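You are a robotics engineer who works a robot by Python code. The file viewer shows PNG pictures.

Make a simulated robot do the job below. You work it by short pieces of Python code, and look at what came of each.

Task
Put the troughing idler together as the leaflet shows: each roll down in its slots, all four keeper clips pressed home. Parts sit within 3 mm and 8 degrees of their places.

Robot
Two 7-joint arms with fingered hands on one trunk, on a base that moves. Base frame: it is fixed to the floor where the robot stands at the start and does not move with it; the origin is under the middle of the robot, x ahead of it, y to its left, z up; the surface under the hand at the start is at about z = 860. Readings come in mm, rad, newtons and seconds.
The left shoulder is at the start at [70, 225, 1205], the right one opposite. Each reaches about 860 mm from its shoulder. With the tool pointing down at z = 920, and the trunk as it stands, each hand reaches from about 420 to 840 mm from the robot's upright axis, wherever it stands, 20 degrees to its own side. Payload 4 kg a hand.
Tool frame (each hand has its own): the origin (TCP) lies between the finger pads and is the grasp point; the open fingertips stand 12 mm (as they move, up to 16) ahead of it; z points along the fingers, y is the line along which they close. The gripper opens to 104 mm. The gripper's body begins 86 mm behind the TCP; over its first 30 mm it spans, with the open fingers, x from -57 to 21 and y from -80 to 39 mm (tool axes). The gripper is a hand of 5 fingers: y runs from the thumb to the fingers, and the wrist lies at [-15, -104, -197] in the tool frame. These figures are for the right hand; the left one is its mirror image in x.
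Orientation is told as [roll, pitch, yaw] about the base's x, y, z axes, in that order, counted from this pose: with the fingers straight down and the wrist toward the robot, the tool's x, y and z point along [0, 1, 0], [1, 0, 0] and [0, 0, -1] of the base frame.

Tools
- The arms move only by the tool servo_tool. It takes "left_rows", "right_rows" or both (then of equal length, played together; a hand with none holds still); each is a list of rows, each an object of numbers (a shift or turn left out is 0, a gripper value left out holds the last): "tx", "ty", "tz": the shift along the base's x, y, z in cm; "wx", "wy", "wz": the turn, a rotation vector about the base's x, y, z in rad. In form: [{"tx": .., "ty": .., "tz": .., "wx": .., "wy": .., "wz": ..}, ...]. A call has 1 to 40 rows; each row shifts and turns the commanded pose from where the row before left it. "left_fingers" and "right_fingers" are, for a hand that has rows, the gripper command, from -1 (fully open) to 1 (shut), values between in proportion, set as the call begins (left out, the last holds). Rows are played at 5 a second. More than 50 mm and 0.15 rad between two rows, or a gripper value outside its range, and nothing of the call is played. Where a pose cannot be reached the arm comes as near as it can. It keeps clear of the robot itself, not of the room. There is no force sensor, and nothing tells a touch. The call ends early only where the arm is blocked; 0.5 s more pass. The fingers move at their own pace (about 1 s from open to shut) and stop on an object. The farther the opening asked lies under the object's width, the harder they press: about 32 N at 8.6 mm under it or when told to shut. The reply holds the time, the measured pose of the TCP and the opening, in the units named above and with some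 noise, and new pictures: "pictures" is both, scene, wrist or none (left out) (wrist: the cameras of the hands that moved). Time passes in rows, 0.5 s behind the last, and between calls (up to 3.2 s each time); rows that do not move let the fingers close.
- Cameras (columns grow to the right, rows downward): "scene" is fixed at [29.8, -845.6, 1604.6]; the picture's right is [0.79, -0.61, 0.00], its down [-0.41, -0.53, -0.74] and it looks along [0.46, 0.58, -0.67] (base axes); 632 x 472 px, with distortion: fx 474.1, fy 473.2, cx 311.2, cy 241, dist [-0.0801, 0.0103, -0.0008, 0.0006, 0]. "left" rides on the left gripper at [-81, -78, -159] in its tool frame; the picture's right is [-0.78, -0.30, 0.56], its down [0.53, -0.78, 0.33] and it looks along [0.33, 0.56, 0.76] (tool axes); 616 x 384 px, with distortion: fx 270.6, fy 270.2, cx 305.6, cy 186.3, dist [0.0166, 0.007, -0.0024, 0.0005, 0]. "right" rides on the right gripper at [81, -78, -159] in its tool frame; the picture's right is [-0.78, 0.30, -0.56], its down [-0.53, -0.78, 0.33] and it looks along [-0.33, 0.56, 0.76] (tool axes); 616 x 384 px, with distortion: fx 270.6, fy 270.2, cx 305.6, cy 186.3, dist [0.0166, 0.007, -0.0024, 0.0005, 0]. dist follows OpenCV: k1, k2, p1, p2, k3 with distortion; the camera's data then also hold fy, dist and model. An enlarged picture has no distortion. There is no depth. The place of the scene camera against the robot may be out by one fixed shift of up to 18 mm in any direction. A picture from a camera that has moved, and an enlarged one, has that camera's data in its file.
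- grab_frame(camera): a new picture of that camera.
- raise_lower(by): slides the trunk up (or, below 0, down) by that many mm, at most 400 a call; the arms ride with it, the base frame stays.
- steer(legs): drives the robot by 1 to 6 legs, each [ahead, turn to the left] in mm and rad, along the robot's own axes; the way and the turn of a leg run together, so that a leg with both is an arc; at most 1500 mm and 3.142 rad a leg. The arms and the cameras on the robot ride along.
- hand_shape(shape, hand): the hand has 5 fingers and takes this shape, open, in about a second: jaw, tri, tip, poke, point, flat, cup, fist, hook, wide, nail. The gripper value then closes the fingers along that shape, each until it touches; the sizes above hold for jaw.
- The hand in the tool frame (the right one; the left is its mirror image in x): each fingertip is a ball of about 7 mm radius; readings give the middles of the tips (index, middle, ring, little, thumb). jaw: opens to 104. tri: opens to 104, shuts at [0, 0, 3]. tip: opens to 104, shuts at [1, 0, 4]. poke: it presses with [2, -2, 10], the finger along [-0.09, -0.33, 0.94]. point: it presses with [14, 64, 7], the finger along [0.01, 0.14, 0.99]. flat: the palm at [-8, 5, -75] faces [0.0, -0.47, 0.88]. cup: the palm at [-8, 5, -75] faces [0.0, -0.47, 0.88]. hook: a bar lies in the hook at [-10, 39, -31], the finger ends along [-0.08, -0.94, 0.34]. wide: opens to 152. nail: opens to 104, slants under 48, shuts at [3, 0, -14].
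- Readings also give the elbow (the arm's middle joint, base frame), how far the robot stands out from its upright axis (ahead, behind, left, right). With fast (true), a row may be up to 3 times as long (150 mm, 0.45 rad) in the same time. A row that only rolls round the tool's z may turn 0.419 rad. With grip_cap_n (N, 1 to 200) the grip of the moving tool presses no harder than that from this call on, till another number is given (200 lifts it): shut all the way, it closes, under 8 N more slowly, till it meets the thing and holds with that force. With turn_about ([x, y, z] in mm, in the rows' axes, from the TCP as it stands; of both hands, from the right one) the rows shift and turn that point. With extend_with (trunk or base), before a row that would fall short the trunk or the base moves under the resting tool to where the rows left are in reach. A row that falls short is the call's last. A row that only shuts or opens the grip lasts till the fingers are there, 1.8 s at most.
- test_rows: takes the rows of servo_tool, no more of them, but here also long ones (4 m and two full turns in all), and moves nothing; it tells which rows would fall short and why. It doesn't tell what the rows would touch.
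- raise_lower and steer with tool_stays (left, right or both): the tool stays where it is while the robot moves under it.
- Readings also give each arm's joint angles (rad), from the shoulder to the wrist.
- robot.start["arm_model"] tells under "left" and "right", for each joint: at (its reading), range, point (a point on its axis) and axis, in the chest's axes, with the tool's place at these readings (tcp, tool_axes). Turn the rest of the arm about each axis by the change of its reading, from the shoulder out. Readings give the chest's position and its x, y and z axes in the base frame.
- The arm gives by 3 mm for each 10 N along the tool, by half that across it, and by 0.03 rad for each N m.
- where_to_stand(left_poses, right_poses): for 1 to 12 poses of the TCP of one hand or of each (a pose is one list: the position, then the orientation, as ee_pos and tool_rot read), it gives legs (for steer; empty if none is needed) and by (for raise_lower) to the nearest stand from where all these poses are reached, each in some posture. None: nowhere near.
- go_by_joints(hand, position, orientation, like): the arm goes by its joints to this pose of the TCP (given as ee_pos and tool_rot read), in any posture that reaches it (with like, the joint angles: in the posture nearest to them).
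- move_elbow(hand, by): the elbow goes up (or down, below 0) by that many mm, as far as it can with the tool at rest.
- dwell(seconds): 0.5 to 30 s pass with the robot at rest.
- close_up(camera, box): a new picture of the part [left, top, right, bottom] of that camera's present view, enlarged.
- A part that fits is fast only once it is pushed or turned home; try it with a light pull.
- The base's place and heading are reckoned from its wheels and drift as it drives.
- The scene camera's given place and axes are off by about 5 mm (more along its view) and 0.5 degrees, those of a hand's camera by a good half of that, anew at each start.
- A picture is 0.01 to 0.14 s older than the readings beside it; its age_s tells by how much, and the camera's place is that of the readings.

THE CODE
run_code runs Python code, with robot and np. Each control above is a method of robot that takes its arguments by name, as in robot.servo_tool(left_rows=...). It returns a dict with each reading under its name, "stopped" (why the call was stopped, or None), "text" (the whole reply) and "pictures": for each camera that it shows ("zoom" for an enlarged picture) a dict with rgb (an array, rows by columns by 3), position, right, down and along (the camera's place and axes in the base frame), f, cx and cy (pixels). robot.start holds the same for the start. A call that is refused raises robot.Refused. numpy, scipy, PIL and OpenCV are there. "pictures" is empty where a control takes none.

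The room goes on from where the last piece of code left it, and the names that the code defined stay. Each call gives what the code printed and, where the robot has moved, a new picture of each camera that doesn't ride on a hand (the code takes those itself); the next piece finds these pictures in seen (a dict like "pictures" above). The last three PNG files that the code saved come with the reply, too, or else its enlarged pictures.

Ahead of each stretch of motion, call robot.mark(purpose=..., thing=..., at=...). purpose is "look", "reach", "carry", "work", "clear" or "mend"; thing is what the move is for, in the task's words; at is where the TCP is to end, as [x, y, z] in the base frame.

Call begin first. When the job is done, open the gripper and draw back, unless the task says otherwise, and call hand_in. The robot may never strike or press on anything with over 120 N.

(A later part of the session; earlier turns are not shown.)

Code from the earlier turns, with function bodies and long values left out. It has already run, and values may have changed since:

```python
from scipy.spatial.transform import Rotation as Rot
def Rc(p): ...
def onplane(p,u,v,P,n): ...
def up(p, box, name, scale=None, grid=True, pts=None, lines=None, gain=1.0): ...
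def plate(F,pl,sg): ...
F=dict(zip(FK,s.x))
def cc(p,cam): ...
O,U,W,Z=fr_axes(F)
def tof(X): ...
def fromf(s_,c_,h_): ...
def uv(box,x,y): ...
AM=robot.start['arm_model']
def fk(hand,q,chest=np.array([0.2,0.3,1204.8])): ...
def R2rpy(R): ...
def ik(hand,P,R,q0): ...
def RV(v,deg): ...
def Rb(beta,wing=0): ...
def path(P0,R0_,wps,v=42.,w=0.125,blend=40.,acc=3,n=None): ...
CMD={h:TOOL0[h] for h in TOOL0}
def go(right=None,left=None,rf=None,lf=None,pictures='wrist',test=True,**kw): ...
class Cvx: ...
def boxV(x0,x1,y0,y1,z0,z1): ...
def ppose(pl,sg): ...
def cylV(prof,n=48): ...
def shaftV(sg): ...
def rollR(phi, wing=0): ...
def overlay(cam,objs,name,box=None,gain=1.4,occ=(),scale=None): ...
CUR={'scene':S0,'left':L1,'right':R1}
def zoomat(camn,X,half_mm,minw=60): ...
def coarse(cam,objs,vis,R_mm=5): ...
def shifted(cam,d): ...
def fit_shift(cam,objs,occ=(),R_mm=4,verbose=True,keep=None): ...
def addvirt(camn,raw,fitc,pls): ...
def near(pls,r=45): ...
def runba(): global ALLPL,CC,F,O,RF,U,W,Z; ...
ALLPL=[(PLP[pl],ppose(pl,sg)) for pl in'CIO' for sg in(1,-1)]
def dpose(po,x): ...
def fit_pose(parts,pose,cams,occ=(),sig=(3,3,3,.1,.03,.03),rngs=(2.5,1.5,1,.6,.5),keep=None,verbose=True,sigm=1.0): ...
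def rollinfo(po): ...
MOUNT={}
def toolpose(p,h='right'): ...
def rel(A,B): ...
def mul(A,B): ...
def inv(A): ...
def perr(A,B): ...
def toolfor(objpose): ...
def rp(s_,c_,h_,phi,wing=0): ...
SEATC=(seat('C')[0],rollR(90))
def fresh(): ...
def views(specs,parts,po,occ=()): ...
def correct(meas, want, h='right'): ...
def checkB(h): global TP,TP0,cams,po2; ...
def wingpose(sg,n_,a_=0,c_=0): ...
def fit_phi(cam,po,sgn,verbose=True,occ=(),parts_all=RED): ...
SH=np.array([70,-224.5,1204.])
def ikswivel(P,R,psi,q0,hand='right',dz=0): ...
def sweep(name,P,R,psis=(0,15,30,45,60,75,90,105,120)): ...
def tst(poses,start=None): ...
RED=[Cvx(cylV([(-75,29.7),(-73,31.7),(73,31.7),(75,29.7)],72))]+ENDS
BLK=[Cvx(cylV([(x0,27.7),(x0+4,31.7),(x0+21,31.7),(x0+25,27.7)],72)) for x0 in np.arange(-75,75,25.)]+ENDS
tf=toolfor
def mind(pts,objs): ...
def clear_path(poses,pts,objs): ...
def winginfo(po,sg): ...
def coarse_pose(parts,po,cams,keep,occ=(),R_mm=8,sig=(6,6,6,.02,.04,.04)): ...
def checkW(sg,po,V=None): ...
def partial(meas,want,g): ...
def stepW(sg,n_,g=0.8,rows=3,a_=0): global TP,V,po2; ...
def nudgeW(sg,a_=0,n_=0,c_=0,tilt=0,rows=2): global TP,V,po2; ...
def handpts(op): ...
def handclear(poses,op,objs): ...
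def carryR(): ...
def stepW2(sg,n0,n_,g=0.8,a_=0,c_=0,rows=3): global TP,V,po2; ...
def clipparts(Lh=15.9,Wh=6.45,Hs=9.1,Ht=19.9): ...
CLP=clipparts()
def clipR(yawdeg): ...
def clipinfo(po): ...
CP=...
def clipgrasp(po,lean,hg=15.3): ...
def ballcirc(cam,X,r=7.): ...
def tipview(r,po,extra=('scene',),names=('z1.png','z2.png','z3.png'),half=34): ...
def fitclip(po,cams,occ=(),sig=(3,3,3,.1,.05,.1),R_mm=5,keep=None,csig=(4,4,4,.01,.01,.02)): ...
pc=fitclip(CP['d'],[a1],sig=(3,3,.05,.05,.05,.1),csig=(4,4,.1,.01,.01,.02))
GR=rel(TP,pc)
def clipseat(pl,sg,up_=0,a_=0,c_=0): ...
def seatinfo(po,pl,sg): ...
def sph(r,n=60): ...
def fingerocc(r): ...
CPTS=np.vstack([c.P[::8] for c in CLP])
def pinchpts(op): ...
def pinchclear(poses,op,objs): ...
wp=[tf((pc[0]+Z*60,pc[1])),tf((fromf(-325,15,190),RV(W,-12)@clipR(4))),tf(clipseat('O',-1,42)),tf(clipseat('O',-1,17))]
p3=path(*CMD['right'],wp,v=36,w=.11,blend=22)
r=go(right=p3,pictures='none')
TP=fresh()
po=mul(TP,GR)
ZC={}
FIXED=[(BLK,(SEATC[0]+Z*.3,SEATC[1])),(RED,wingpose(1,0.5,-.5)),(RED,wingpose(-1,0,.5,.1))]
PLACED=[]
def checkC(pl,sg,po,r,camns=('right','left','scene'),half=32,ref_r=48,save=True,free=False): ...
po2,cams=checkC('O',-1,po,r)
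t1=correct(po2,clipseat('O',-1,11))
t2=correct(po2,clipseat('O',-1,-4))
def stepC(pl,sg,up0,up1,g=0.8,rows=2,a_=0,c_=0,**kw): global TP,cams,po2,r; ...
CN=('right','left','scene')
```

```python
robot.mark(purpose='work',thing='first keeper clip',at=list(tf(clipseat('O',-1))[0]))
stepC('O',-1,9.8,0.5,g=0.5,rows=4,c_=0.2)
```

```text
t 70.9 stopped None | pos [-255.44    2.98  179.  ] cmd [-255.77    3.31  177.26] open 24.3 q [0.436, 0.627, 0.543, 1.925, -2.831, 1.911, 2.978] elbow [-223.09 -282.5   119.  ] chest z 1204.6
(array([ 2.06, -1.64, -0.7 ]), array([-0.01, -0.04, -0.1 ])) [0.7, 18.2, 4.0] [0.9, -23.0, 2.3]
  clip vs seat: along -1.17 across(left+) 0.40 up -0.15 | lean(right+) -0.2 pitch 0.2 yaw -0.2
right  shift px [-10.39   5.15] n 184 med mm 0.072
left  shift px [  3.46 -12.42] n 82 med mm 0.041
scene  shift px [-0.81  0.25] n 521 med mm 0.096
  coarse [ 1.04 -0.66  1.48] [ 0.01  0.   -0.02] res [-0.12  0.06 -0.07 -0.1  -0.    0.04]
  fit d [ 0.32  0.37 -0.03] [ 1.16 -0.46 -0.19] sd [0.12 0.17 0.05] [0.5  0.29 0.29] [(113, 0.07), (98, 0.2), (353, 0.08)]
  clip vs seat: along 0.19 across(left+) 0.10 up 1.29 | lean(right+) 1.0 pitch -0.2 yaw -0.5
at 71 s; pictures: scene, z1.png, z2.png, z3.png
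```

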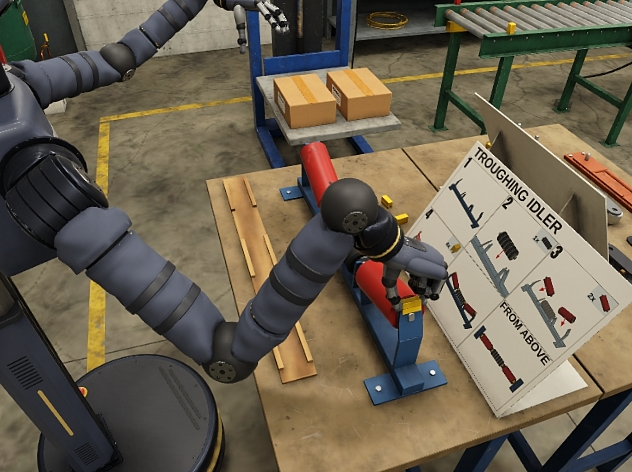

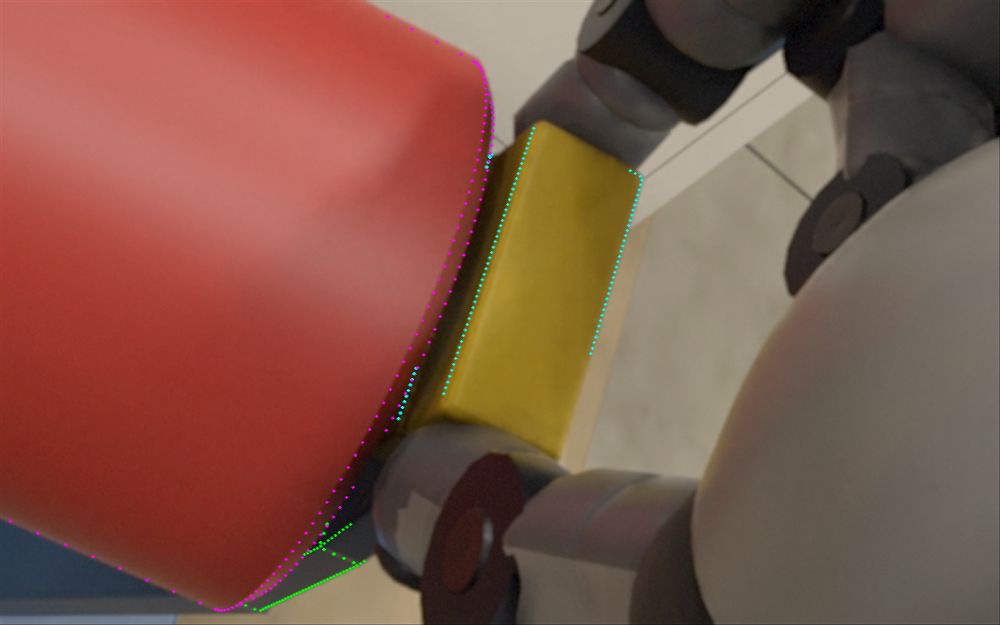

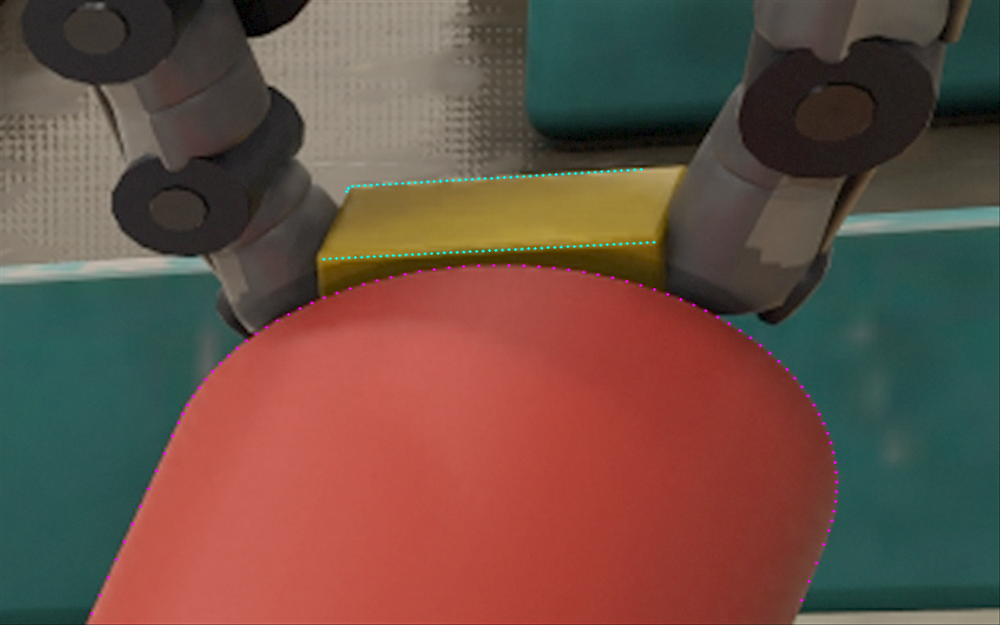

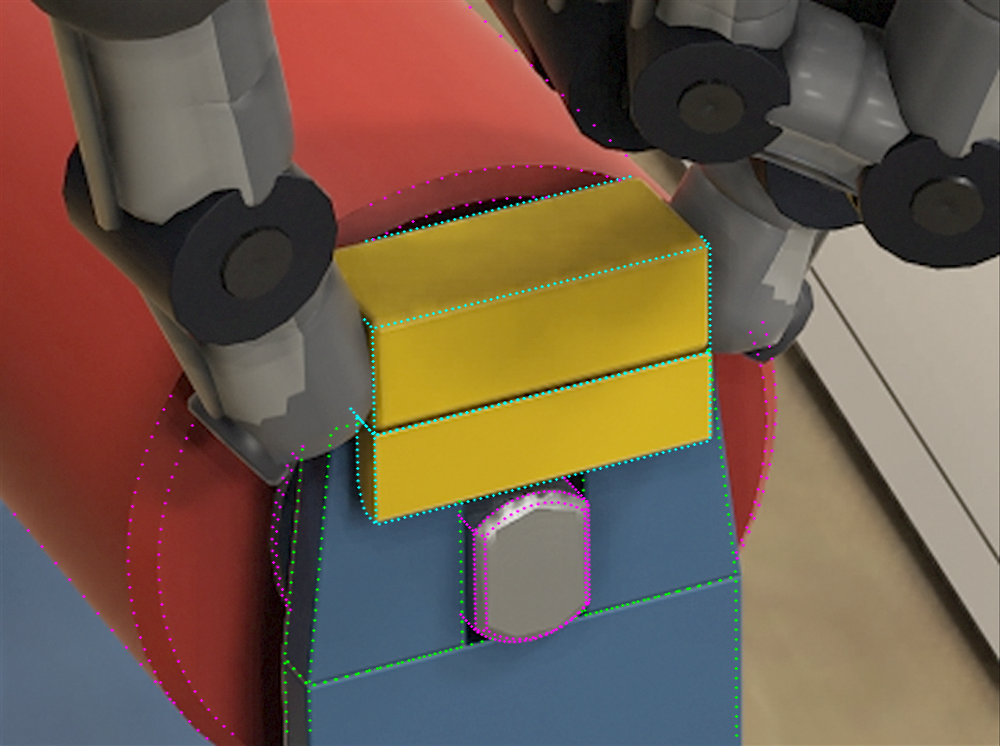

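```python
def nudgeC(pl,sg,n_=0,a_=0,c_=0,rows=2,free=False,**kw):
    global TP,po2,cams,r
    S=clipseat(pl,sg)
    r=go(right=path(*CMD['right'],[(CMD['right'][0]+S[1]@[c_,a_,n_],CMD['right'][1])],n=rows),pictures='none',**kw)
    TP=fresh();print(perr(TP,CMD['right']),r['right_fingertips'][0],r['right_fingertips'][4])
    print('  tips vs seat',(np.array(r['right_fingertips'])[[0,4]]@TP[1].T+TP[0]-S[0])@S[1])
    po2,cams=checkC(pl,sg,po2,r,camns=CN,free=free)
nudgeC('O',-1,n_=-4.5)
```

```text
t 71.6 stopped None | pos [-254.74    2.28  176.5 ] cmd [-257.31    3.31  173.03] open 24.5 q [0.428, 0.623, 0.548, 1.927, -2.829, 1.902, 2.976] elbow [-223.73 -285.04  115.9 ] chest z 1205.3
(array([ 1.15, -0.35,  3.97]), array([-0.29, -0.22, -0.08])) [0.7, 18.2, 4.0] [0.9, -23.0, 2.3]
  tips vs seat [[ 21.26  -1.08  14.89]
 [-19.96  -0.52  15.72]]
right  shift px [9.88 0.75] n 197 med mm 0.052
left  shift px [  8.16 -12.23] n 83 med mm 0.049
scene  shift px [-0.8   0.29] n 520 med mm 0.093
  coarse [ 0.73  0.63 -0.52] [ 0.12 -0.02 -0.78] res [-0.67  2.08 -1.21 -0.25  0.46 -0.68]
  fit d [-0.8  -0.36 -0.54] [-0.37  0.6   0.99] sd [0.11 0.15 0.04] [0.44 0.28 0.27] [(144, 0.07), (115, 0.14), (313, 0.04)]
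  clip vs seat: along 0.12 across(left+) 0.41 up 0.24 | lean(right+) 0.7 pitch 0.3 yaw -0.2
at 72 s; pictures: scene, z1.png, z2.png, z3.png
```

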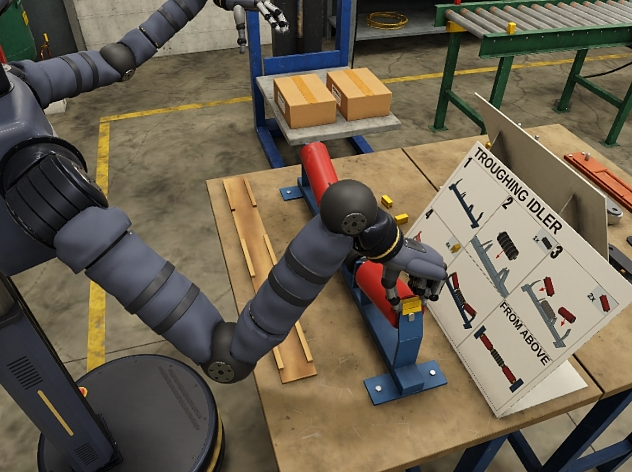

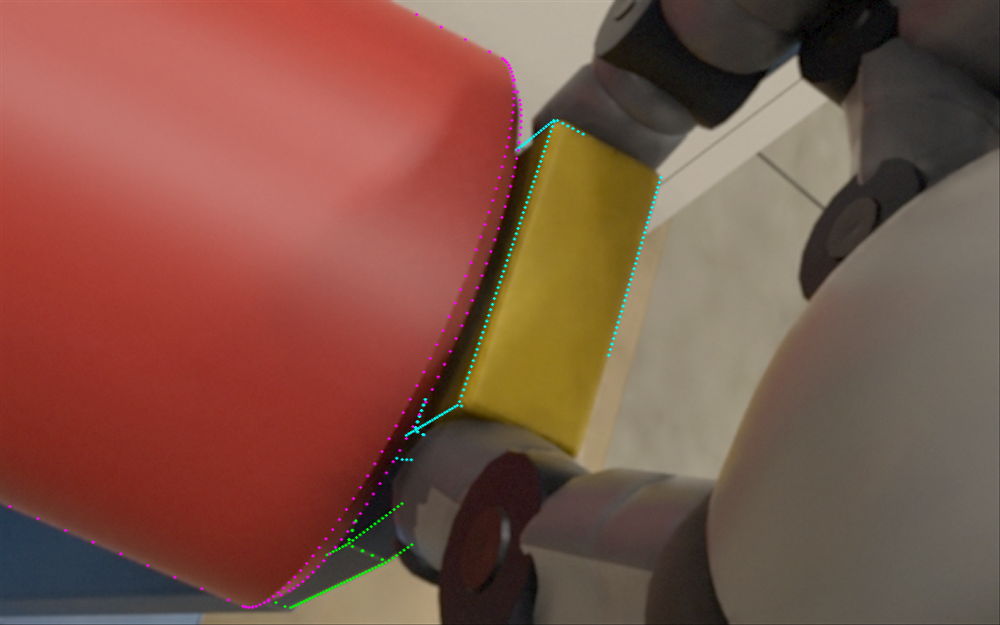

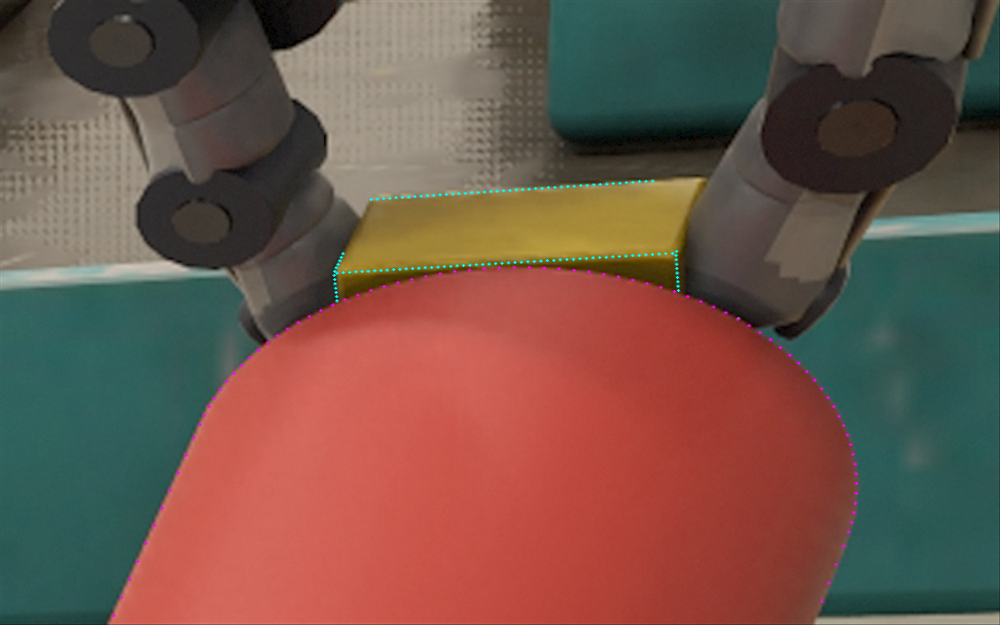

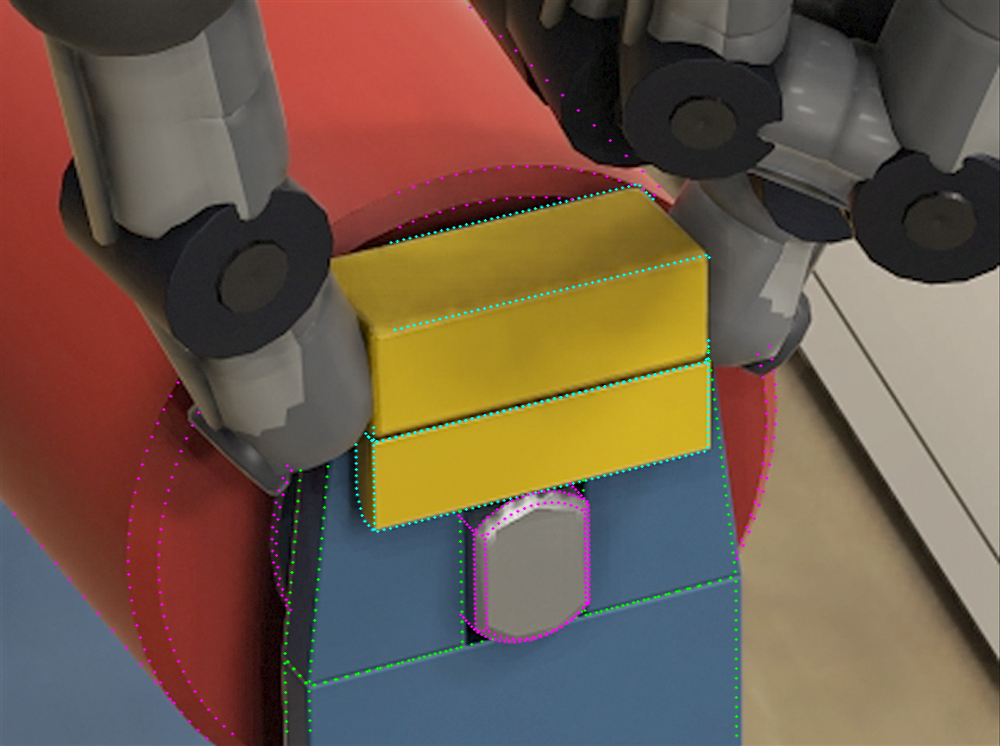

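```python
nudgeC('O',-1,n_=6.6)
```

```text
t 72.3 stopped None | pos [-255.39    2.53  177.3 ] cmd [-255.05    3.31  179.24] open 24.5 q [0.436, 0.627, 0.541, 1.925, -2.831, 1.913, 2.979] elbow [-224.46 -284.44  116.9 ] chest z 1205.5
(array([ 0.08,  0.  , -2.25]), array([ 0.1 , -0.03, -0.08])) [0.9, 17.4, 4.8] [0.9, -23.0, 2.3]
  tips vs seat [[ 20.8    0.43  14.39]
 [-19.63   0.55  16.26]]
right  shift px [ 2.11 -1.86] n 195 med mm 0.039
left  shift px [  7.45 -18.54] n 83 med mm 0.056
scene  shift px [-0.8   0.26] n 519 med mm 0.089
  coarse [-0.24 -0.07 -0.13] [-0.01 -0.    0.06] res [ 0.09 -0.21  0.13  0.05 -0.05  0.05]
  fit d [0.27 0.14 0.08] [ 0.19  0.02 -0.11] sd [0.11 0.15 0.04] [0.43 0.28 0.29] [(120, 0.05), (107, 0.14), (332, 0.05)]
  clip vs seat: along 0.15 across(left+) 0.49 up 0.20 | lean(right+) 0.9 pitch 0.4 yaw -0.3
at 72 s; pictures: scene, z1.png, z2.png, z3.png
```

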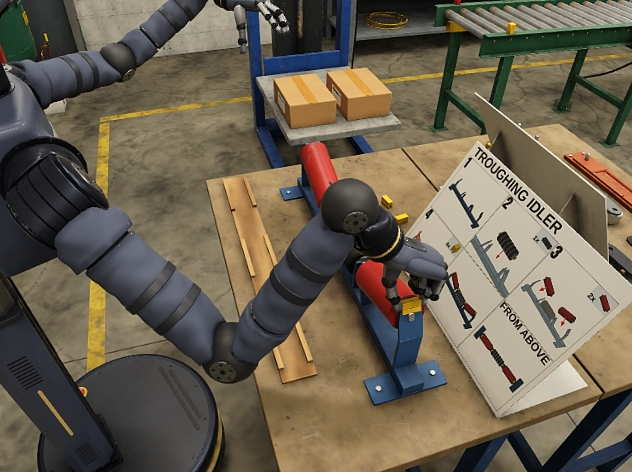

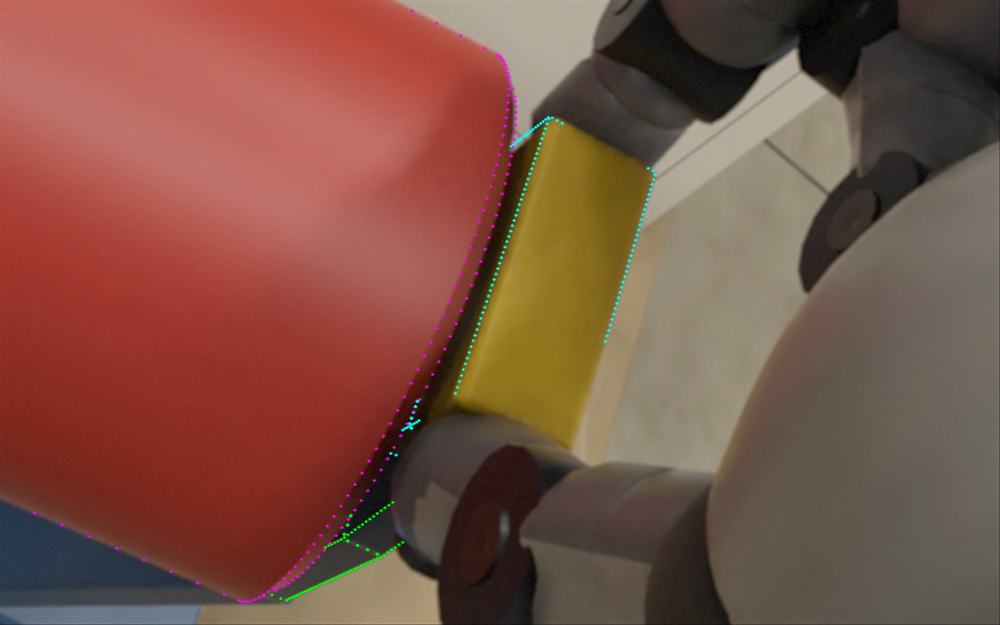

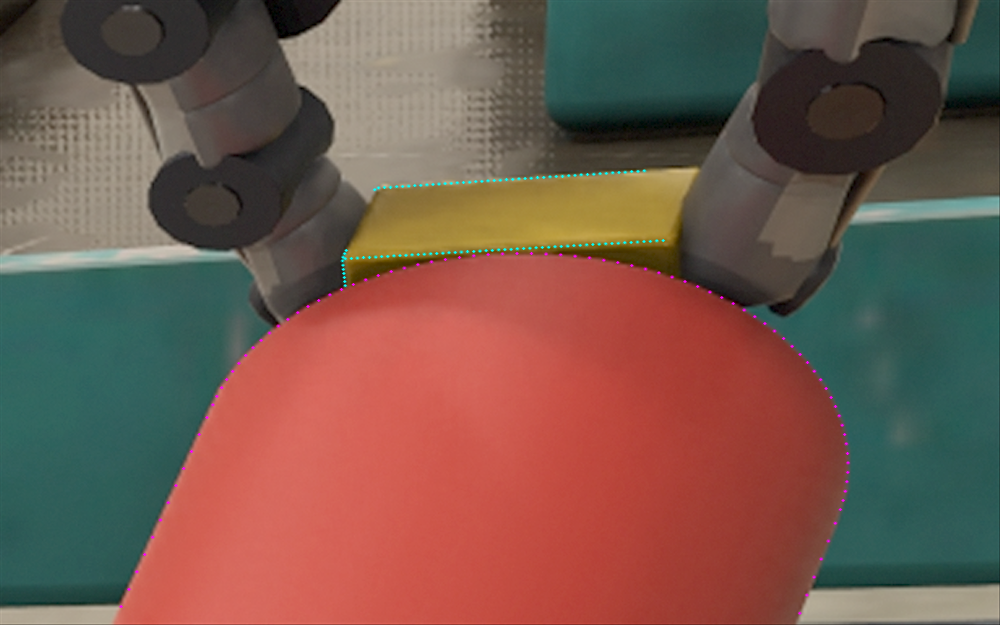

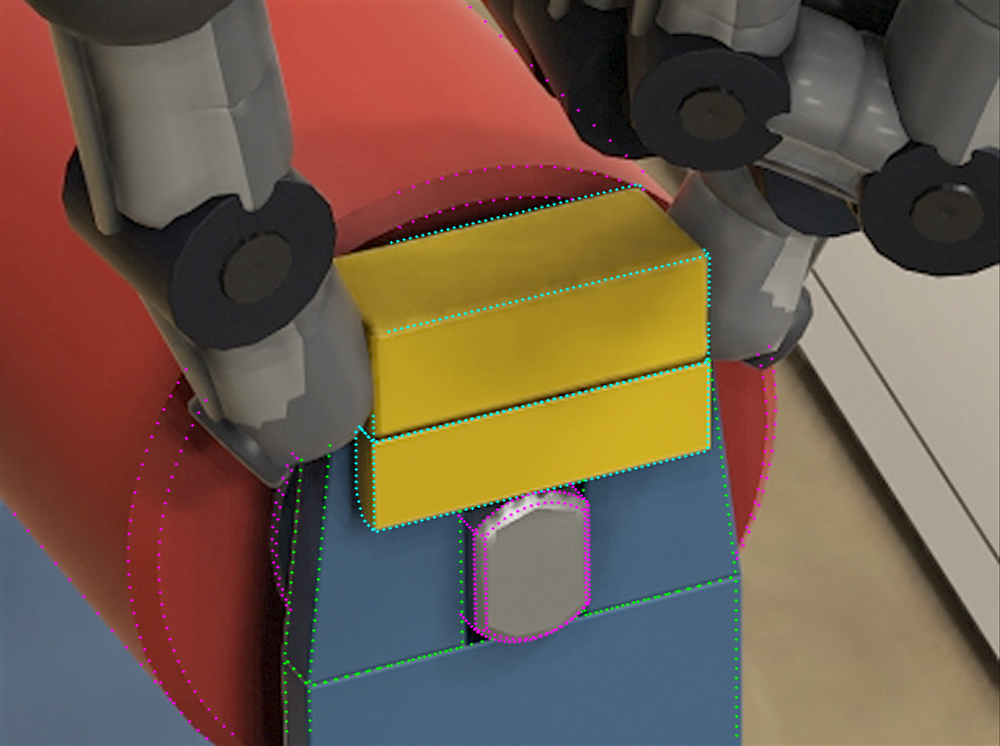

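```python
PLACED=[(CLP,po2)]
def toolbox(b,T=None):
    T=T or TP;V=np.array(boxV(*b),float)@T[1].T+T[0]
    return [V[[0,1,3,2,0]],V[[4,5,7,6,4]]]+[V[[i,i+4]] for i in range(4)]
camP=TP[0]+TP[1]@[81,-78,-159]
def cambox(b):
    p=CUR['right'];return toolbox(b,(np.array(p['position']),Rc(p).T))
zl=cc(zoomat('left',TP[0]+TP[1]@[20,-50,-110],150),'left')
up(zl,[0,0,616,384],'z1.png',gain=1.8,grid=False,lines=cambox([-21,21,-21,21,-25,0]),pts=[camP])
zs=cc(zoomat('scene',TP[0]+TP[1]@[-10,0,-40],75),'scene')
up(zs,[0,0,632,472],'z2.png',gain=1.8,grid=False,pts=pinchpts(28)@TP[1].T+TP[0])
zl2_=cc(zoomat('left',TP[0]+TP[1]@[-10,0,-40],70),'left')
up(zl2_,[0,0,616,384],'z3.png',gain=1.8,grid=False,pts=pinchpts(28)@TP[1].T+TP[0])
```

```text
at 72 s; pictures: z1.png, z2.png, z3.png
```

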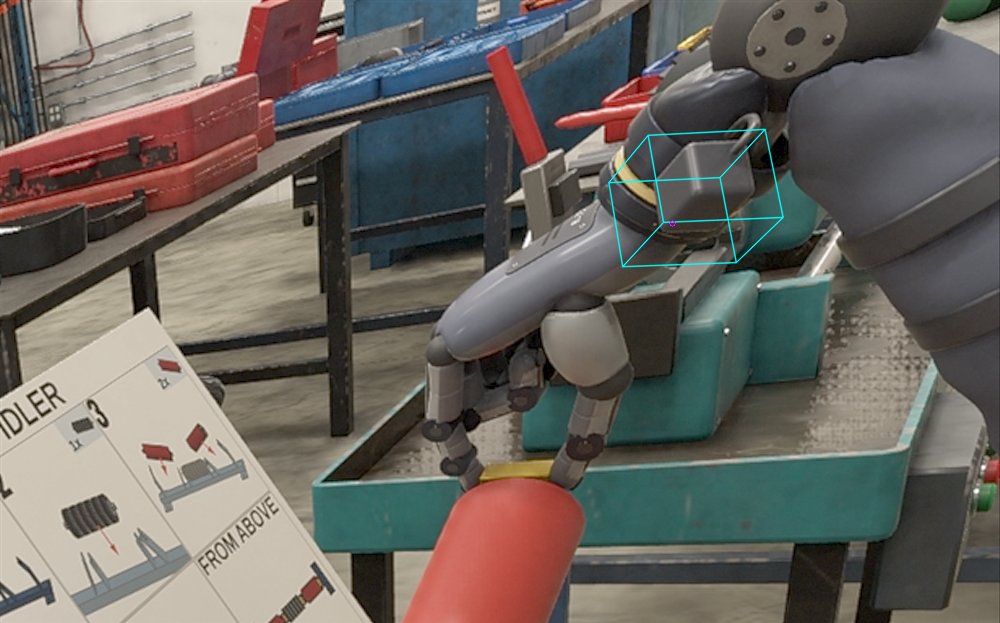

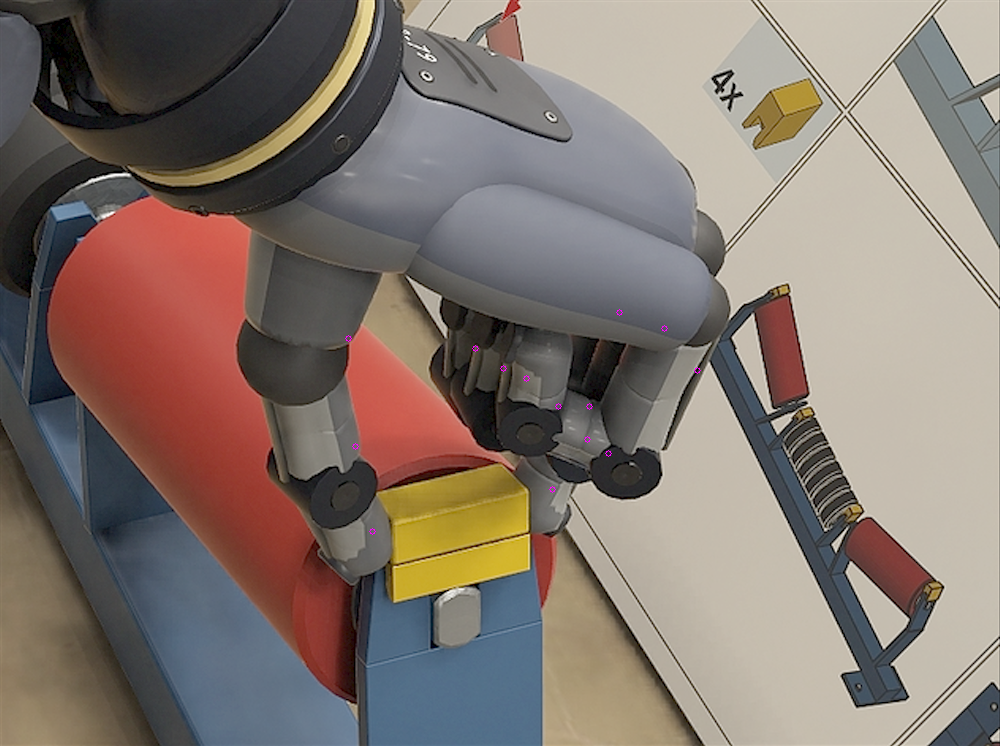

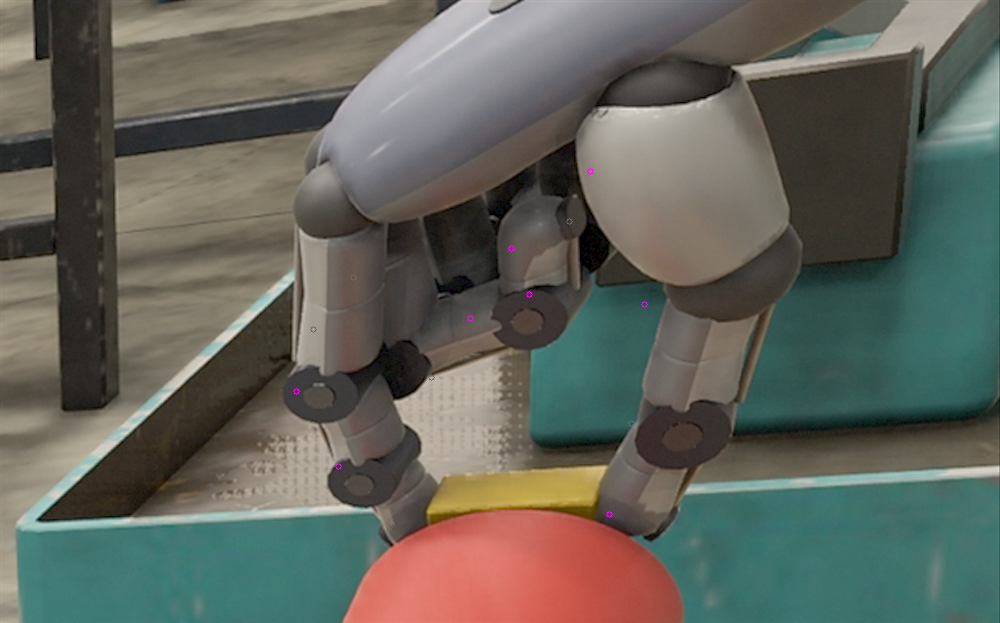

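```python
bs=[0,0,632,472]
for nm,q,x in(('PIP little',(628,472),-51),('DIP little',(531,433),-47),('MCP little',(700,312),-46),('MCP ring',(703,240),-28)):
    print(nm,(onplane(zs,*uv(bs,*q),TP[0]+TP[1][:,0]*x,TP[1][:,0])-TP[0])@TP[1])
LEAF=([Cvx([[s_,c_+d,h_] for s_ in(-404,13.5) for c_,h_ in((117,0),(264,265)) for d in(0,6)],step=100)],(O,np.array([U,W,Z]).T))
cam_t=MOUNT['right'][0];camR=MOUNT['right'][1]
CAMPTS=np.array([[x,y,z] for x in(-14,0,14) for y in(-14,0,14) for z in(-30,-15,0)],float)@camR.T+cam_t
KN=np.array([[-44,22,-33],[-28,25,-29],[-10,25,-27],[-41,0,-41],[-47,27,-72],[-47,22,-52],[-28,33,-74],[-47,5,-85],[-47,-20,-100]],float)
def allclear(G,op=46):
    P,R=G
    return [round(float(v)) for v in(mind(KN@R.T+P,[LEAF])-11,mind(CAMPTS@R.T+P,FIXED+ALLPL),mind(np.array([[-15,-75,-155],[-15,-104,-197]])@R.T+P,FIXED+ALLPL)-50)]
for dy in(0,-6):
  for lean in(10,14,18,22):
    G=clipgrasp((CP['c'][0],RV(Z,dy)@CP['c'][1]),lean);print('c',dy,lean,allclear(G))
for lean in(-5,0,8):print('b',lean,allclear(clipgrasp(CP['b'],lean)))
for lean in(10,20,30):
    G=clipgrasp(CP['a'],lean);print('a',lean,allclear(G),np.linalg.norm(G[0]+G[1]@[-15,-104,-197]-SH))
    G=clipgrasp((CP['a'][0],RV(Z,180)@CP['a'][1]),-lean);print('a flipped',-lean,allclear(G),np.linalg.norm(G[0]+G[1]@[-15,-104,-197]-SH))
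```

```text
PIP little [-51.     7.12 -44.43]
DIP little [-47.   -12.38 -56.79]
MCP little [-46.    22.52 -75.59]
MCP ring [-28.    33.23 -77.67]
c 0 10 [-2, 22, 21]
c 0 14 [2, 13, 16]
c 0 18 [5, 3, 11]
c 0 22 [8, -4, 5]
c -6 10 [-4, 28, 19]
c -6 14 [-1, 20, 14]
c -6 18 [2, 14, 8]
c -6 22 [6, 11, 6]
b -5 [24, 60, 44]
b 0 [33, 54, 42]
b 8 [47, 37, 35]
a 10 [143, 47, 99] 673.2755533867785
a flipped -10 [116, 165, 39] 693.7399624825644
a 20 [139, 24, 75] 641.0150015575296
a flipped -20 [114, 136, 6] 666.0309110043383
a 30 [136, 0, 45] 612.1283194718169
a flipped -30 [112, 107, -21] 642.6493899305511
at 72 s; pictures: none, as the robot has not moved
```

```python
KN=np.array([[-42,9,-42],[-27,20,-32],[-10,25,-27],[-40,-8,-52],[-46,23,-76],[-45,16,-58],[-28,33,-77],[-47,5,-85],[-47,-20,-100]],float)
for lean in(10,13,16): print('c',lean,allclear(clipgrasp(CP['c'],lean)))
Gc=clipgrasp(CP['c'],13);P0,R0c=CMD['right'];nO=clipseat('O',-1)[1][:,2]
qn=np.array(r['right_joint angles'])
print('direct:',tst(path(P0,R0c,[(P0+nO*25,R0c),(fromf(-100,20,230),Rb(10)),(Gc[0]+Z*150,Gc[1]),(Gc[0]+Z*60,Gc[1])])))
for b_,h_ in((0,30),(15,70),(25,90),(35,100)):
    Rr=RV(-U,b_)@R0c;print(b_,h_,tst(path(P0,R0c,[(P0+nO*20,R0c),(P0+nO*20+Z*(h_-20),Rr)],blend=10)))
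Pr,Rr=P0+nO*20+Z*70,RV(-U,25)@R0c
q1,e,m,el=ik('right',Pr,Rr,qn);print(tof(Pr),q1,e,m,tof(el))
for T2 in((fromf(20,0,265),RV(-U,15)@Gc[1]),(fromf(60,120,260),Gc[1])):
  for psi in(45,75):
    q2,m,el,e=ikswivel(*T2,psi,np.array([.6,.5,-.6,1.7,.3,-1.7,1.]));print('target',tof(T2[0]),psi,q2,round(m,2),tof(el))
    ts=np.linspace(0,1,11);Pp=np.array([fk('right',q1+(q2-q1)*t)[0] for t in ts]);d=(T2[0]-Pr)/np.linalg.norm(T2[0]-Pr)
    print(np.round(tof(Pp)).tolist(),'dev',np.linalg.norm(np.cross(Pp-Pr,d),axis=1).max())
```

```text
c 10 [1, 22, 21]
c 13 [4, 15, 18]
c 16 [7, 8, 14]
direct: right hand would fall short: row 3, 4, 5, 6, 7, 8, 9, 10, 11 (row 3: joint 5, 6, 7 at its end (1 is at the shoulder); short by 30.0 mm and 0.035 rad; another posture of the arm reaches the last pose; with extend_with the robot looks for a place from which the rows are in reach)
0 30 every row is in reach
15 70 every row is in reach
25 90 every row is in reach
35 100 every row is in reach
[-248.22    3.31  268.03] [ 0.44  0.56  0.67  2.17 -2.81  1.73  2.98] 0.0006179206298369365 0.023566754293276038 [-206.86 -284.41  107.76]
target [ 20.  -0. 265.] 45 [ 0.96  0.63 -0.5   2.11  0.25 -2.09  0.63] -0.08 [-170.64 -187.88  206.66]
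[[-248.0, 3.0, 268.0], [-151.0, 47.0, 353.0], [-56.0, 36.0, 445.0], [-1.0, -11.0, 531.0], [5.0, -53.0, 597.0], [-21.0, -58.0, 632.0], [-46.0, -19.0, 624.0], [-43.0, 39.0, 569.0], [-14.0, 77.0, 473.0], [17.0, 64.0, 360.0], [20.0, -0.0, 265.0]] dev 370.7157421680425
target [ 20.  -0. 265.] 75 [ 1.41  0.94 -1.11  2.1   0.67 -1.88  1.09] 0.13 [-244.97 -188.01  323.23]
[[-248.0, 3.0, 268.0], [-124.0, 45.0, 366.0], [-4.0, 16.0, 459.0], [73.0, -51.0, 537.0], [101.0, -107.0, 599.0], [101.0, -116.0, 639.0], [102.0, -75.0, 644.0], [111.0, -8.0, 597.0], [114.0, 44.0, 496.0], [86.0, 50.0, 370.0], [20.0, 0.0, 265.0]] dev 392.53577946986934
target [ 60. 120. 260.] 45 [ 1.28  0.48 -0.66  1.35  0.4  -1.85  0.51] 0.15 [-106.83 -150.75  276.57]
[[-248.0, 3.0, 268.0], [-148.0, 63.0, 336.0], [-54.0, 76.0, 419.0], [2.0, 63.0, 503.0], [12.0, 57.0, 571.0], [-2.0, 84.0, 603.0], [-14.0, 139.0, 588.0], [-3.0, 196.0, 525.0], [25.0, 220.0, 429.0], [52.0, 193.0, 330.0], [60.0, 120.0, 260.0]] dev 341.7958749191249
target [ 60. 120. 260.] 75 [ 1.58  0.66 -1.24  1.35  0.85 -1.66  0.78] 0.35 [-157.4  -151.6   356.92]
[[-248.0, 3.0, 268.0], [-120.0, 61.0, 342.0], [1.0, 57.0, 425.0], [80.0, 25.0, 505.0], [114.0, 8.0, 572.0], [125.0, 32.0, 610.0], [135.0, 92.0, 603.0], [145.0, 158.0, 542.0], [142.0, 195.0, 442.0], [113.0, 182.0, 334.0], [60.0, 120.0, 260.0]] dev 365.9667311775942
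at 72 s; pictures: scene
```

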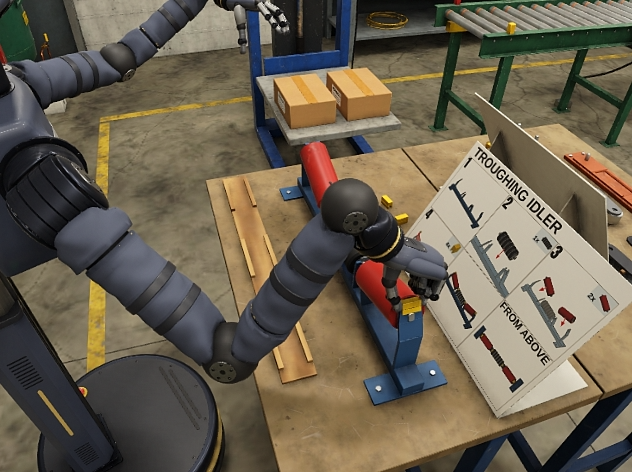

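```python
rgR=np.array(AM['right']['range'])
def evalAB(q1,q2):
    ts=np.linspace(0,1,15);FKs=[fk('right',q1+(q2-q1)*t) for t in ts];Pp=np.array([f[0] for f in FKs])
    d=Pp[-1]-Pp[0];L=np.linalg.norm(d);d/=L;tt=np.clip((Pp-Pp[0])@d,0,L)
    dev=np.linalg.norm(Pp-Pp[0]-tt[:,None]*d,axis=1).max();sink=min(Pp[0,2],Pp[-1,2])-Pp[:,2].min()
    pts=np.vstack([np.vstack([pinchpts(50)@f[1].T+f[0],CAMPTS[::4]@f[1].T+f[0]]) for f in FKs])
    arm=np.vstack([np.linspace(f[2][3],f[2][5],6) for f in FKs])
    return dev,sink,mind(pts,FIXED+ALLPL+[LEAF])-10,mind(arm,FIXED+ALLPL+[LEAF])-50,np.linalg.norm(np.diff(Pp,axis=0),axis=1).sum()
As=[]
for b_ in(35,50,65):
  for c_ in(0,50):
    T=(fromf(-235,c_,255),RV(-U,b_)@R0c)
    q=qn
    for p_,r_ in path(P0,R0c,[T]): q,e,m,el=ik('right',p_,r_,q)
    ok=tst(path(P0,R0c,[(P0+nO*22,R0c),T],blend=15));print('A',b_,c_,q,round(e,1),tof(el),ok[:60])
    if e<1 and 'every' in ok: As.append((b_,c_,T,q))
res=[]
for b2 in(0,20,40):
  for Pf in((40,60,230),(60,130,200),(-20,60,230)):
    for psi in(60,90):
        T2=(fromf(*Pf),RV(-U,b2)@Gc[1]);q2,m,el,e=ikswivel(*T2,psi,np.array([.6,.5,-.6,1.7,.3,-1.5,1.]))
        if m<.1 or e>1:continue
        for b_,c_,T,q in As: res.append((evalAB(q,q2),b_,c_,b2,Pf,psi,q2))
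res.sort(key=lambda x:x[0][0])
for x in res[:14]:print(np.round(x[0]),x[1:])
```

```text
A 35 0 [ 0.31  0.42  0.74  2.28 -2.82  1.49  2.96] 0.0 [-178.21 -323.88   69.42] every row is in reach
A 35 50 [ 0.37  0.48  0.63  2.12 -2.86  1.39  3.  ] 0.7 [-187.64 -305.     84.1 ] every row is in reach
A 50 0 [ 0.18  0.24  0.82  2.32 -2.76  1.1   2.87] 0.0 [-140.07 -373.57   37.97] every row is in reach
A 50 50 [ 0.26  0.3   0.72  2.16 -2.83  1.02  2.91] 0.0 [-148.96 -345.88   50.21] every row is in reach
A 65 0 [ 0.06  0.12  0.83  2.28 -2.62  0.64  2.75] 0.0 [-117.82 -423.63   22.75] every row is in reach
A 65 50 [ 0.14  0.2   0.75  2.13 -2.71  0.59  2.81] 0.0 [-130.05 -388.12   31.88] every row is in reach
[262.   0.  46.  77. 715.] (65, 50, 0, (60, 130, 200), 60, array([ 1.29,  0.59, -0.93,  1.35,  0.58, -1.68,  0.68]))
[263.   0.  38.  86. 743.] (65, 0, 0, (60, 130, 200), 60, array([ 1.29,  0.59, -0.93,  1.35,  0.58, -1.68,  0.68]))
[267.   0.  46.  77. 664.] (65, 50, 40, (60, 130, 200), 60, array([ 0.91,  0.69, -0.87,  1.78, -0.19, -1.45,  1.02]))
[270.   0.  38.  92. 684.] (65, 0, 40, (60, 130, 200), 60, array([ 0.91,  0.69, -0.87,  1.78, -0.19, -1.45,  1.02]))
[275.   0.  46.  80. 702.] (65, 50, 20, (60, 130, 200), 60, array([ 1.1 ,  0.66, -0.88,  1.64,  0.23, -1.58,  0.85]))
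[277.   0.  38.  90. 725.] (65, 0, 20, (60, 130, 200), 60, array([ 1.1 ,  0.66, -0.88,  1.64,  0.23, -1.58,  0.85]))
[281.   0.  46.  87. 642.] (65, 50, 40, (-20, 60, 230), 60, array([ 0.68,  0.91, -0.6 ,  2.16, -0.1 , -1.54,  0.93]))
[283.   0.  38. 117. 654.] (65, 0, 40, (-20, 60, 230), 60, array([ 0.68,  0.91, -0.6 ,  2.16, -0.1 , -1.54,  0.93]))
[285.   0.  38.  98. 771.] (65, 0, 0, (40, 60, 230), 60, array([ 1.25,  0.71, -0.86,  1.68,  0.64, -1.88,  0.77]))
[285.   0.  46.  85. 682.] (65, 50, 40, (40, 60, 230), 60, array([ 0.85,  0.77, -0.81,  2.08, -0.16, -1.65,  0.97]))
[286.   0.  38. 111. 693.] (65, 0, 40, (40, 60, 230), 60, array([ 0.85,  0.77, -0.81,  2.08, -0.16, -1.65,  0.97]))
[287.   0.  46.  85. 753.] (65, 50, 0, (40, 60, 230), 60, array([ 1.25,  0.71, -0.86,  1.68,  0.64, -1.88,  0.77]))
[293.   0.  38.  99. 758.] (65, 0, 0, (-20, 60, 230), 60, array([ 1.18,  0.85, -0.77,  1.75,  0.69, -1.84,  0.7 ]))
[294.   0.  46.  86. 740.] (65, 50, 0, (-20, 60, 230), 60, array([ 1.18,  0.85, -0.77,  1.75,  0.69, -1.84,  0.7 ]))
at 72 s; pictures: scene
```

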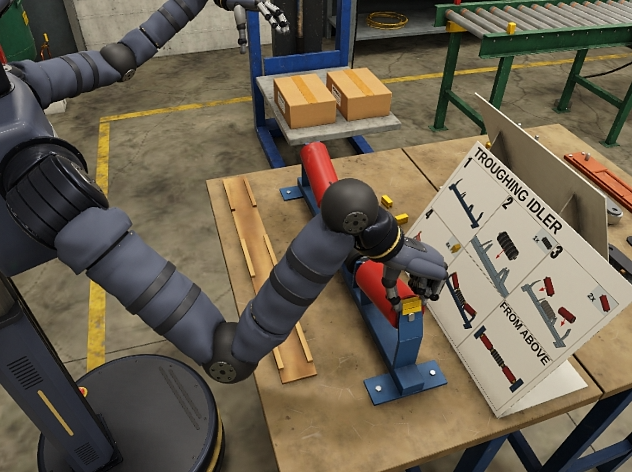

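```python
from scipy.optimize import minimize
TA=(P0+nO*22+Z*45+U*10,RV(-U,14)@R0c)
qA=qn
for p_,r_ in path(P0,R0c,[TA]): qA,e,m,el=ik('right',p_,r_,qA)
print(tof(TA[0]),qA,e,tof(el),tst(path(P0,R0c,[(P0+nO*22,R0c),TA],blend=15)))
hov=(Gc[0]+Z*130+U*20,Gc[1])
def cheap(q1,q2):
    ts=np.linspace(0,1,9);FKs=[fk('right',q1+(q2-q1)*t) for t in ts];Pp=np.array([f[0] for f in FKs])
    d=Pp[-1]-Pp[0];L=np.linalg.norm(d);d/=L;tt=np.clip((Pp-Pp[0])@d,0,L)
    dev=np.linalg.norm(Pp-Pp[0]-tt[:,None]*d,axis=1).max()
    ln=np.linalg.norm(np.diff(Pp,axis=0),axis=1).sum()+np.linalg.norm(Pp[-1]-hov[0])
    rot=sum(Rot.from_matrix(FKs[i+1][1]@FKs[i][1].T).magnitude() for i in range(8))+Rot.from_matrix(hov[1]@FKs[-1][1].T).magnitude()
    cl=mind(np.vstack([Pp[1:],np.linspace(Pp[-1],hov[0],5)[:-1]]),[LEAF]);hmin=tof(Pp)[1:,2].min()
    return dev,ln,rot,cl,hmin
def cost(q2):
    dev,ln,rot,cl,hmin=cheap(qA,q2)
    return ln+150*rot+20*max(0,dev-165)+20*max(0,90-cl)+20*max(0,250-hmin)
best=[]
for q0 in([1.4,.7,-1.1,1.2,-.3,-.5,1.2],[1.2,.9,-1.6,1.5,-.8,-.5,1.8],[.9,.5,-.5,1.2,-.5,-.5,1.]):
    s=minimize(cost,q0,method='Powell',bounds=[(.3,2.2),(.1,1.3),(-1.9,.5),(.7,2.2),(-1.0,.8),(-1.5,-.5),(0,2.2)],options=dict(maxfev=900,xtol=.02,ftol=.002))
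    P,R,pts=fk('right',s.x);print(round(s.fun),s.x,np.round(cheap(qA,s.x),1),tof(P),np.degrees(R2rpy(R)),'elbow',tof(pts[3]));best.append((s.fun,s.x))
qM=min(best,key=lambda b:b[0])[1];print(evalAB(qA,qM))
print(np.round(tof([fk('right',qA+(qM-qA)*t)[0] for t in np.linspace(0,1,9)])).tolist())
```

```text
[-237.53    3.31  244.91] [ 0.5   0.6   0.57  2.09 -2.84  1.88  3.  ] 5.890536298704363e-05 [-211.   -270.52  121.73] every row is in reach
1477 [ 1.41  0.58 -1.63  1.13 -0.99 -0.51  2.2 ] [164.5 946.1   3.5 103.1 251.6] [227.27 232.53 251.62] [-36.93 -61.21  43.81] elbow [-132.77 -149.7   300.78]
1413 [ 1.42  0.86 -1.64  1.5  -0.99 -0.51  2.2 ] [164.6 860.2   3.7  90.9 261.7] [178.1  168.49 261.66] [-33.85 -61.75  46.72] elbow [-218.62 -175.32  311.31]
1380 [ 1.25  0.63 -1.37  1.14 -1.   -0.51  2.19] [155.4 860.9   3.5  91.  250.9] [178.79 249.36 250.93] [-15.85 -66.97  19.71] elbow [-152.24 -161.03  264.6 ]
(np.float64(154.93019861094697), np.float64(0.0), np.float64(49.090228937203435), np.float64(70.06647712086372), np.float64(685.7445655291028))
[[-238.0, 3.0, 245.0], [-125.0, 75.0, 271.0], [-3.0, 108.0, 291.0], [105.0, 113.0, 305.0], [186.0, 109.0, 313.0], [237.0, 117.0, 311.0], [255.0, 146.0, 298.0], [237.0, 194.0, 275.0], [179.0, 249.0, 251.0]]
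at 72 s; pictures: scene
```

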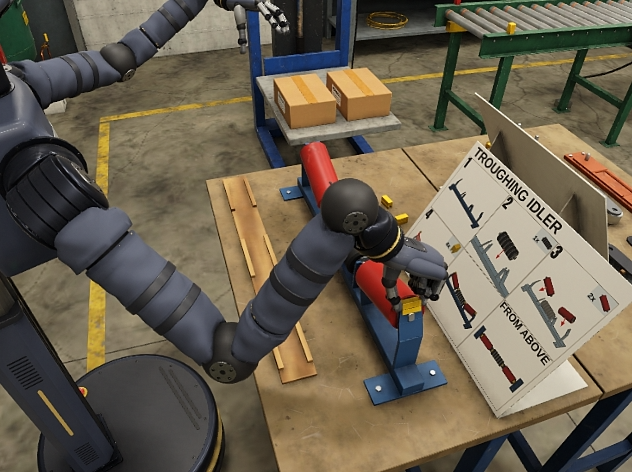

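```python
def sweep2(name,P,R,psis=(15,45,75,105),dz=0,q0=None):
    print(name);q=np.array([.9,.3,-.5,1.2,.3,-1.2,.5]) if q0 is None else q0
    for psi in psis:
        q,m,el,e=ikswivel(P,R,psi,q,dz=dz);print('  ',psi,q,'margin',round(m,2),'elbow',np.round(tof(el)),'' if e<1 else 'ERR %.0f'%e)
def toolat(clippose,lean): return clipgrasp(clippose,lean)
sweep2('c',*Gc);sweep2('CR',*toolat(clipseat('C',-1,17),13))
sweep2('b',*clipgrasp(CP['b'],0));sweep2('CL',*toolat(clipseat('C',1,17),0))
sweep2('a',*clipgrasp(CP['a'],22),dz=-70);sweep2('OL',*toolat(clipseat('O',1,17),22))
for lean in(20,22,24): print(lean,allclear(clipgrasp(CP['a'],lean)))
```

```text
c
   15 [ 0.75  0.18 -0.18  1.21 -0.16 -1.41  0.31] margin 0.58 elbow [ -45. -231.  124.] 
   45 [ 0.88  0.44 -0.66  1.21  0.21 -1.4   0.62] margin 0.61 elbow [-112. -199.  165.] 
   75 [ 1.14  0.61 -1.23  1.21  0.57 -1.28  0.91] margin 0.72 elbow [-148. -169.  237.] 
   105 [ 1.49  0.61 -1.87  1.21  0.91 -1.08  1.15] margin 0.69 elbow [-142. -149.  320.] 
CR
   15 [ 0.48  0.36  0.12  2.04 -0.02 -1.95  0.08] margin 0.06 elbow [-133. -280.   84.] 
   45 [ 0.5   0.79 -0.19  2.04  0.4  -1.86  0.55] margin 0.14 elbow [-249. -268.  151.] 
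   75 [ 0.88  1.17 -0.81  2.04  0.72 -1.62  0.94] margin 0.39 elbow [-316. -257.  268.] 
   105 [ 2.08  1.2  -2.25  2.04  0.94 -1.28  1.25] margin 0.32 elbow [-316. -250.  403.] 
b
   15 [ 0.89  0.18 -0.18  0.96  0.09 -1.2   0.27] margin 0.58 elbow [ -37. -205.  158.] 
   45 [ 0.99  0.39 -0.68  0.96  0.45 -1.13  0.53] margin 0.79 elbow [ -91. -182.  190.] 
   75 [ 1.2   0.53 -1.24  0.96  0.8  -0.99  0.76] margin 0.92 elbow [-120. -160.  247.] 
   105 [ 1.47  0.53 -1.85  0.96  1.15 -0.78  0.93] margin 0.72 elbow [-116. -146.  312.] 
CL
   15 [ 0.62  0.2  -0.17  1.93 -0.02 -1.94  0.46] margin 0.07 elbow [ -64. -260.   94.] 
   45 [ 0.78  0.59 -0.55  1.93  0.41 -1.85  0.91] margin 0.16 elbow [-168. -216.  159.] 
   75 [ 1.2   0.87 -1.16  1.93  0.76 -1.6   1.28] margin 0.41 elbow [-226. -187.  271.] 
   105 [ 1.84  0.87 -1.98  1.93  1.   -1.26  1.57] margin 0.58 elbow [-224. -181.  401.] 
a
   15 [ 1.17  0.18 -0.2   0.6   0.86 -1.32 -1.57] margin 0.57 elbow [ -23. -165.  168.] 
   45 [ 1.24  0.32 -0.72  0.6   1.33 -1.18 -1.5 ] margin 0.57 elbow [ -55. -155.  188.] 
   75 [ 1.37  0.4  -1.26  0.6   1.83 -1.02 -1.5 ] margin 0.57 elbow [ -74. -147.  221.] 
   105 [ 1.53  0.4  -1.83  0.6   2.39 -0.88 -1.6 ] margin 0.47 elbow [ -73. -142.  260.] 
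OL
   15 [ 0.95 -0.11 -0.4   1.53 -0.2  -1.98  0.61] margin 0.03 elbow [  61. -230.  171.] 
   45 [ 1.14  0.18 -0.8   1.53  0.32 -1.95  1.01] margin 0.05 elbow [ -12. -173.  224.] 
   75 [ 1.45  0.36 -1.27  1.53  0.79 -1.76  1.34] margin 0.25 elbow [ -58. -144.  316.] 
   105 [ 1.83  0.37 -1.8   1.53  1.17 -1.45  1.55] margin 0.56 elbow [ -65. -151.  423.] 
20 [139, 24, 75]
22 [139, 19, 70]
24 [138, 15, 64]
at 72 s; pictures: none, as the robot has not moved
```

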